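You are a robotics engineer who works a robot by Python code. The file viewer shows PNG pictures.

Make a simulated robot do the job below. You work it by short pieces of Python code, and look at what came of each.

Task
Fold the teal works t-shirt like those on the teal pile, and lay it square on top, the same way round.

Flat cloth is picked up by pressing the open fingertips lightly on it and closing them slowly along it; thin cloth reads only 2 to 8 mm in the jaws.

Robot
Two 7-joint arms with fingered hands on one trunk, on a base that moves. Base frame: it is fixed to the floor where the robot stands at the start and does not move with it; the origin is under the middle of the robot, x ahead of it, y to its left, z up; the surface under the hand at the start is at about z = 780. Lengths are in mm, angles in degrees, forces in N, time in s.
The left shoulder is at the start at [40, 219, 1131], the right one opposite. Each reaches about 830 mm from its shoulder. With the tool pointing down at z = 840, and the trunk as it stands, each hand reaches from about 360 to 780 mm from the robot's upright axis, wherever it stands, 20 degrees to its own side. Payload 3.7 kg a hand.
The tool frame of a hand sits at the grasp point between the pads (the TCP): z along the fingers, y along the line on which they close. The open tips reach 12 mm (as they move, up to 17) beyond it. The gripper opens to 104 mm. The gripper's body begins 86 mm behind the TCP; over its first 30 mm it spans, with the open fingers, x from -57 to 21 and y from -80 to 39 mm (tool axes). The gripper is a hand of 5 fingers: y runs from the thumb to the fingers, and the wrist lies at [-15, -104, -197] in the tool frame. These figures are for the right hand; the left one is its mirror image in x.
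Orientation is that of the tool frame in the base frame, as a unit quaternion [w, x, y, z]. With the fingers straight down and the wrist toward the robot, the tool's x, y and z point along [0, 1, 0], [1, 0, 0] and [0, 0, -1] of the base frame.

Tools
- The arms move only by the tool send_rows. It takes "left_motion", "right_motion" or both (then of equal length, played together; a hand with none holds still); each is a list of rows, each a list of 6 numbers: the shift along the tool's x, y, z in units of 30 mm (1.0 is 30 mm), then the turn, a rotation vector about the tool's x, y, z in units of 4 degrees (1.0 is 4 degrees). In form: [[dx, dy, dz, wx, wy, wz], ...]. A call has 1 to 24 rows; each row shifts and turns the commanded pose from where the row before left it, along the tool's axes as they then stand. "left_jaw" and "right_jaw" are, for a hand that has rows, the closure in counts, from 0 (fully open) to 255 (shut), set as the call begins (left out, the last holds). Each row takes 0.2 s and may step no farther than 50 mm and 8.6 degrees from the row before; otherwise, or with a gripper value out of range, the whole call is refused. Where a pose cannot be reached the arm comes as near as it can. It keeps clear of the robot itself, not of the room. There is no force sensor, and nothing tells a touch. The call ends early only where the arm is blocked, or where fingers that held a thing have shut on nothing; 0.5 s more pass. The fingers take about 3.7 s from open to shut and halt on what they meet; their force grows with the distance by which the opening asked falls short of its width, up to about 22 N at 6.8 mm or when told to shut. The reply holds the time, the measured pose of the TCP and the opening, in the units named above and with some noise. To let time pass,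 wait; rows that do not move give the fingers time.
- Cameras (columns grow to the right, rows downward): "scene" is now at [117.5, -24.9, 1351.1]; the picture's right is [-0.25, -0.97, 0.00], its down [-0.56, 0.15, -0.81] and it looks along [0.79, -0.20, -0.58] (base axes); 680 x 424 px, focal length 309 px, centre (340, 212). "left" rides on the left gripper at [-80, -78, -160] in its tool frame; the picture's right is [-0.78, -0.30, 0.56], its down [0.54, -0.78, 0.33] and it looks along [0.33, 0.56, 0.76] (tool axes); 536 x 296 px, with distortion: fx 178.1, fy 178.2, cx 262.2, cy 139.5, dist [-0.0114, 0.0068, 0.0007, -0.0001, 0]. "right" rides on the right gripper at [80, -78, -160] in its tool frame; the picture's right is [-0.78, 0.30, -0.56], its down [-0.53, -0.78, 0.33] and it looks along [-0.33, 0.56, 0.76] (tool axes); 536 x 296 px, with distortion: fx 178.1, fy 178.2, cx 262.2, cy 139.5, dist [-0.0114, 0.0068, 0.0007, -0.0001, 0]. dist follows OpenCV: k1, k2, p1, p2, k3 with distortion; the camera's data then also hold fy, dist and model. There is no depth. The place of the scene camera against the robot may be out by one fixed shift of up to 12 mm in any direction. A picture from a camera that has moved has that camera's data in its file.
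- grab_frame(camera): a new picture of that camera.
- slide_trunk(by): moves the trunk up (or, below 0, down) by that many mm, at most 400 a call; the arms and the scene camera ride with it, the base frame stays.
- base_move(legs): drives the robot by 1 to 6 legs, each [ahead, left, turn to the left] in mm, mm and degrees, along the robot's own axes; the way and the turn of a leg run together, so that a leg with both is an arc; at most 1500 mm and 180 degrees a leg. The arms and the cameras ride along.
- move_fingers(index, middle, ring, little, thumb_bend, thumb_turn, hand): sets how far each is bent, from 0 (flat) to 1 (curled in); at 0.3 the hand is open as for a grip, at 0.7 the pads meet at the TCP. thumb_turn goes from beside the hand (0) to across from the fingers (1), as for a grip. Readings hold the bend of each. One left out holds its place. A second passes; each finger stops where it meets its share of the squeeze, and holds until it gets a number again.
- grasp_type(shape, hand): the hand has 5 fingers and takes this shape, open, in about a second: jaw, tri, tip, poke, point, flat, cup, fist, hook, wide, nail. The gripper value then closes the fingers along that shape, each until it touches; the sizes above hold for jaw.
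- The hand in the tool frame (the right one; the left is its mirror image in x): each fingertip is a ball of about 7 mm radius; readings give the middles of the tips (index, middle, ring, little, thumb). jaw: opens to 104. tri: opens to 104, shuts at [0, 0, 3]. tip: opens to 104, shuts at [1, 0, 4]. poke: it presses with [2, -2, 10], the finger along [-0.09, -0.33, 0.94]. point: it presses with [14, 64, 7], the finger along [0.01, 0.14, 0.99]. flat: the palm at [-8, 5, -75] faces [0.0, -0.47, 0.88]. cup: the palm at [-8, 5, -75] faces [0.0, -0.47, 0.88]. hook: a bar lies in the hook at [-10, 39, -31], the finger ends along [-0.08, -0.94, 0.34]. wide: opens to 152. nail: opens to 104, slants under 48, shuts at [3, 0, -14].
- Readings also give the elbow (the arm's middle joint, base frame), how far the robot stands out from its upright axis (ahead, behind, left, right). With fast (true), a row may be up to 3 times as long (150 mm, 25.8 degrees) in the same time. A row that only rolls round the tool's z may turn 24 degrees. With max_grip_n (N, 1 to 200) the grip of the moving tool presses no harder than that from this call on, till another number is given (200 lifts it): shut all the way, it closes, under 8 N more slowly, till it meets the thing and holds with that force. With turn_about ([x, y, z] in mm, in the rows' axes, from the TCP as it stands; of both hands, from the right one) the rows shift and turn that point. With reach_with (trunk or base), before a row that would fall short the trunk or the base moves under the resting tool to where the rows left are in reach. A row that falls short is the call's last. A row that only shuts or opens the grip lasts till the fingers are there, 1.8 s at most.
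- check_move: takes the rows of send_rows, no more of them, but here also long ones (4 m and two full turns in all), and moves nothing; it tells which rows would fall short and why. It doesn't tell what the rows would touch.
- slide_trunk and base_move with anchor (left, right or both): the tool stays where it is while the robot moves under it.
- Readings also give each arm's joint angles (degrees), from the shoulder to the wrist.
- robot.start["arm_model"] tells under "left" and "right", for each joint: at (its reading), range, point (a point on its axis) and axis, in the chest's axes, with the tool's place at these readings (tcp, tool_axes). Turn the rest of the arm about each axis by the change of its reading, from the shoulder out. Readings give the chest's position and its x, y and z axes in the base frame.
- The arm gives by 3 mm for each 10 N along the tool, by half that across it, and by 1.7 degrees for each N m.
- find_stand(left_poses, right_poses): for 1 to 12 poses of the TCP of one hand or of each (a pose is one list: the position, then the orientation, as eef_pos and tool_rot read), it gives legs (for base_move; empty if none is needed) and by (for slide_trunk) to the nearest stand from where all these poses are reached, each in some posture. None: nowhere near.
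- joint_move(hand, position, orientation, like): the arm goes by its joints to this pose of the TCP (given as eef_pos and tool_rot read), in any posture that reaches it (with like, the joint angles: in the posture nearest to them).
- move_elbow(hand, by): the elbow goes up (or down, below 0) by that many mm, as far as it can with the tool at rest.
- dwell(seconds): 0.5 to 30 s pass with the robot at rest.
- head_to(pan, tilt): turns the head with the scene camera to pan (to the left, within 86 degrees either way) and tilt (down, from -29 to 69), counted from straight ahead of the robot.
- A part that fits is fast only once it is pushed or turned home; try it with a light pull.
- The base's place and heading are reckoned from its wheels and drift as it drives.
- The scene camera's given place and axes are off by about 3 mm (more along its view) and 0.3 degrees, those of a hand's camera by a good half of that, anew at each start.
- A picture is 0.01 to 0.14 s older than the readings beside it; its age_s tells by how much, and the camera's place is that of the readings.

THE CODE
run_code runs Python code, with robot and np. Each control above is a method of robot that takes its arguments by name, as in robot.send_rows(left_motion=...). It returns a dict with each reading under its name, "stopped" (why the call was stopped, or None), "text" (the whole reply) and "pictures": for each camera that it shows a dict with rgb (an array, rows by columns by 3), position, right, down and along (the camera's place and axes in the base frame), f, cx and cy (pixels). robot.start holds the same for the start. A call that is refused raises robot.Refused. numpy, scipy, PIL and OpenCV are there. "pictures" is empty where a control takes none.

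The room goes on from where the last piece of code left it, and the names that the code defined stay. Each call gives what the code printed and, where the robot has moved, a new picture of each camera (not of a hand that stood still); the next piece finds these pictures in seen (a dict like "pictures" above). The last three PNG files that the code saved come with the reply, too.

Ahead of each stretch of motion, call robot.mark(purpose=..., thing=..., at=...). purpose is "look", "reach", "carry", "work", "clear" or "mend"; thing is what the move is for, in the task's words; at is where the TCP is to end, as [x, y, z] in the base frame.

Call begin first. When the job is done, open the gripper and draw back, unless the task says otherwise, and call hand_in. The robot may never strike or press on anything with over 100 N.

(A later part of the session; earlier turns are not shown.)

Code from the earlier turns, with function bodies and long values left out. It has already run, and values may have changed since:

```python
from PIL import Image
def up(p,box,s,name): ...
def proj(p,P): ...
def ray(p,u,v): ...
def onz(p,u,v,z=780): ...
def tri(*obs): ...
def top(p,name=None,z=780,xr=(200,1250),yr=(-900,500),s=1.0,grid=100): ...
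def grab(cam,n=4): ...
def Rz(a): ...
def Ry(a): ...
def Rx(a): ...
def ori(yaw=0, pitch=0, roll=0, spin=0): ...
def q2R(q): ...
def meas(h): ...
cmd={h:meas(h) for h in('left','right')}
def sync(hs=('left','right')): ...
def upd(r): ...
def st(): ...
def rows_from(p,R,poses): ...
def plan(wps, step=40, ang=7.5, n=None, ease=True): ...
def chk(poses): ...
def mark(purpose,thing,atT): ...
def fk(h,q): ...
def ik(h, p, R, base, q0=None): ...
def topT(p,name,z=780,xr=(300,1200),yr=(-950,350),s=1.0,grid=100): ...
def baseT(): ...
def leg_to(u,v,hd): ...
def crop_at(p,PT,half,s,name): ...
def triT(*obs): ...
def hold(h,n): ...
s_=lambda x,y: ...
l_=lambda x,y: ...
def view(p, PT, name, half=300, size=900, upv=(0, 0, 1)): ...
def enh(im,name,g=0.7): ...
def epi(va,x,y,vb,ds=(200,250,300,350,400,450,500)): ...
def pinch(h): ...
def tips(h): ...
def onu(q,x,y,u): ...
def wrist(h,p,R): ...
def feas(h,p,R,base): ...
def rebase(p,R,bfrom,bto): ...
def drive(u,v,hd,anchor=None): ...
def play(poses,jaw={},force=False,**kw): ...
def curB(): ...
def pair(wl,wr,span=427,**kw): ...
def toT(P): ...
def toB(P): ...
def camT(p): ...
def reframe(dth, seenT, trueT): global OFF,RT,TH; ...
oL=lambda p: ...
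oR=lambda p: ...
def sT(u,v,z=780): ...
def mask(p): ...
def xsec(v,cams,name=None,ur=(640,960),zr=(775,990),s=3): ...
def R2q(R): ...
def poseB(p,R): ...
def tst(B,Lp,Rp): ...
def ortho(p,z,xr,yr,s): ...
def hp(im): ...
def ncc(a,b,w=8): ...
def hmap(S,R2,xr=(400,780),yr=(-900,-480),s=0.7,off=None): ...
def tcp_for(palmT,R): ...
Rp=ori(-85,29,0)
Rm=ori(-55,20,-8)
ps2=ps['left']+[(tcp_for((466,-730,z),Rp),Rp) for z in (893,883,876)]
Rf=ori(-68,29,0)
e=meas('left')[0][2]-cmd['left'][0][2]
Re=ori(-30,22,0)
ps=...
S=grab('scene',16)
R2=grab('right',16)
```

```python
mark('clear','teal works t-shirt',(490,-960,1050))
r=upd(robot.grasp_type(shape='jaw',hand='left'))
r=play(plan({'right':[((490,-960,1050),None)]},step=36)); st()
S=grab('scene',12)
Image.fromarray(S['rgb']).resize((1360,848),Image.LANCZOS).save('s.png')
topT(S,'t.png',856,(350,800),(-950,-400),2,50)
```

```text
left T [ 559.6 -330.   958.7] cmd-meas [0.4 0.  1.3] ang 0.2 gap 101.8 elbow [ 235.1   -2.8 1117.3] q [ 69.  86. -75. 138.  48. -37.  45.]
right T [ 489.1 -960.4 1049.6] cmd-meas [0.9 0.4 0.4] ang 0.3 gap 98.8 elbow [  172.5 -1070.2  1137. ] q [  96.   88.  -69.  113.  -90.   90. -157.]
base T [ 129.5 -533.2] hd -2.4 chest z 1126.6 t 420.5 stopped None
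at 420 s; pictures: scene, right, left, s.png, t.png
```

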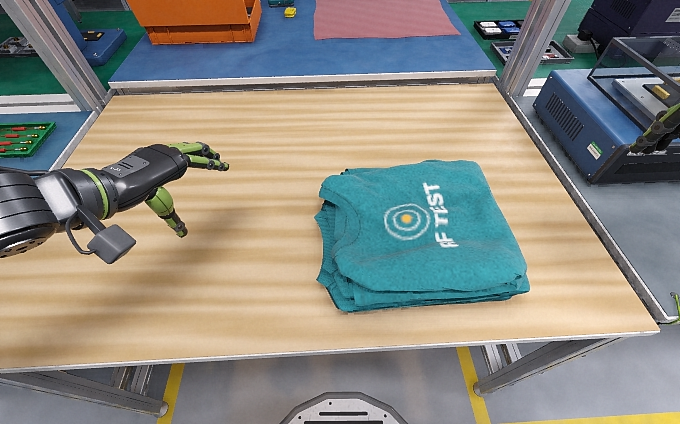

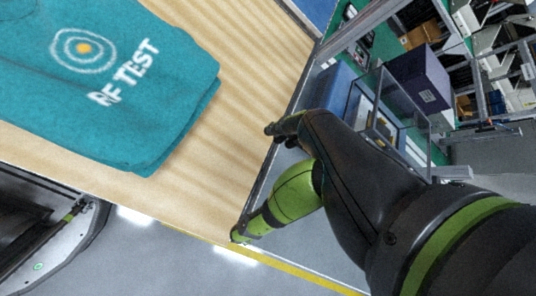

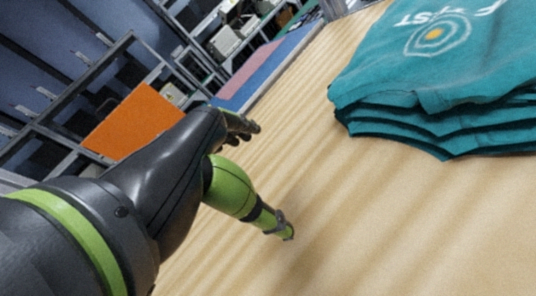

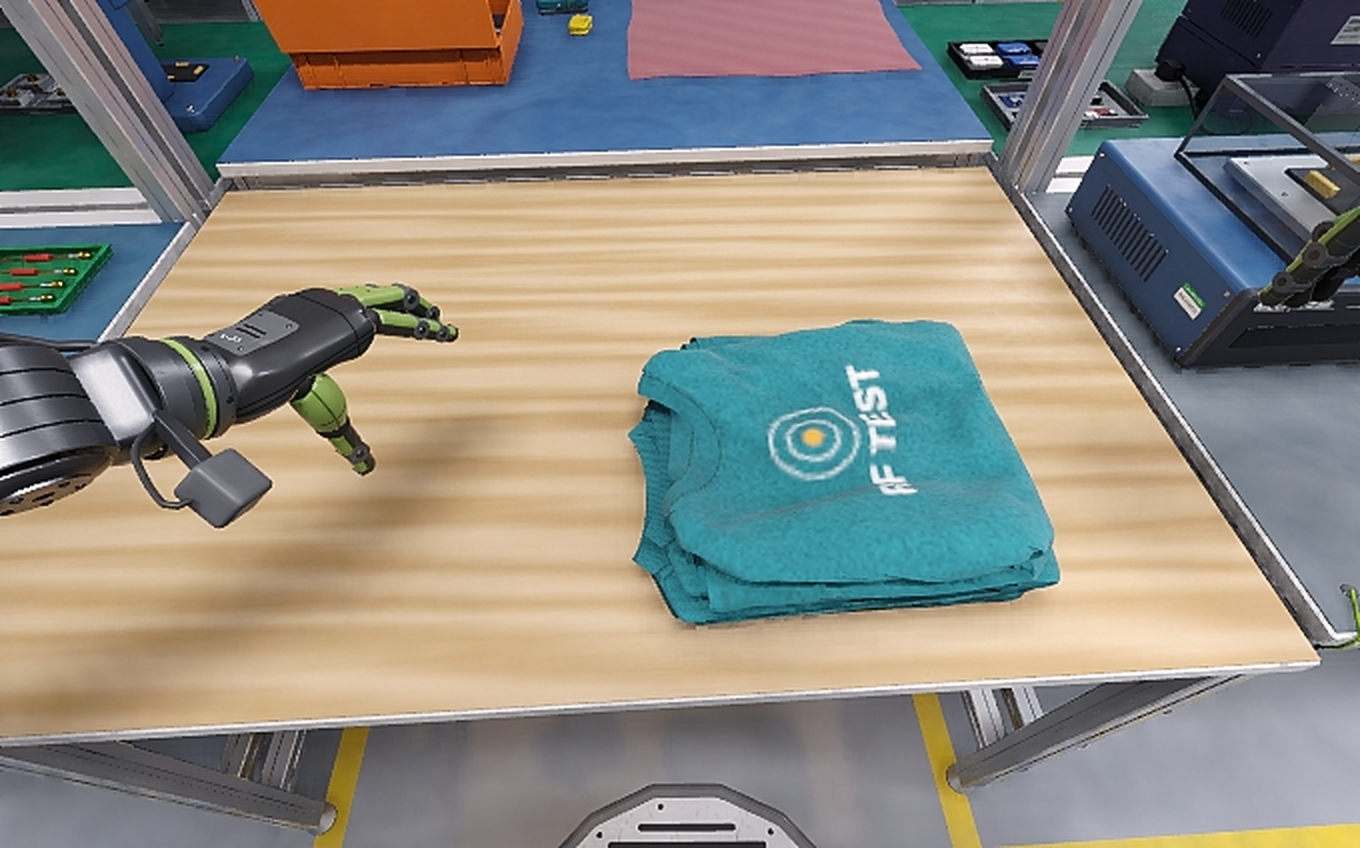

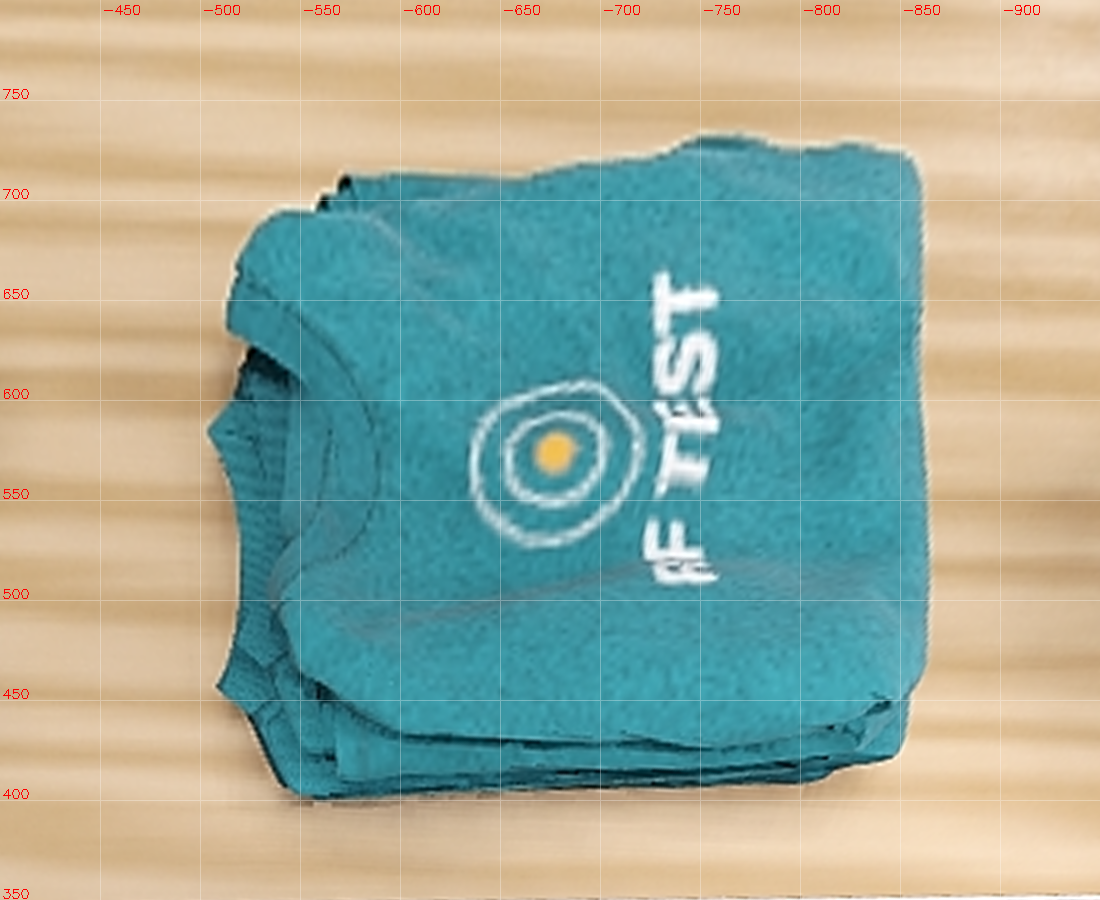

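Request:
hand_in()

```text
Handed in.
```

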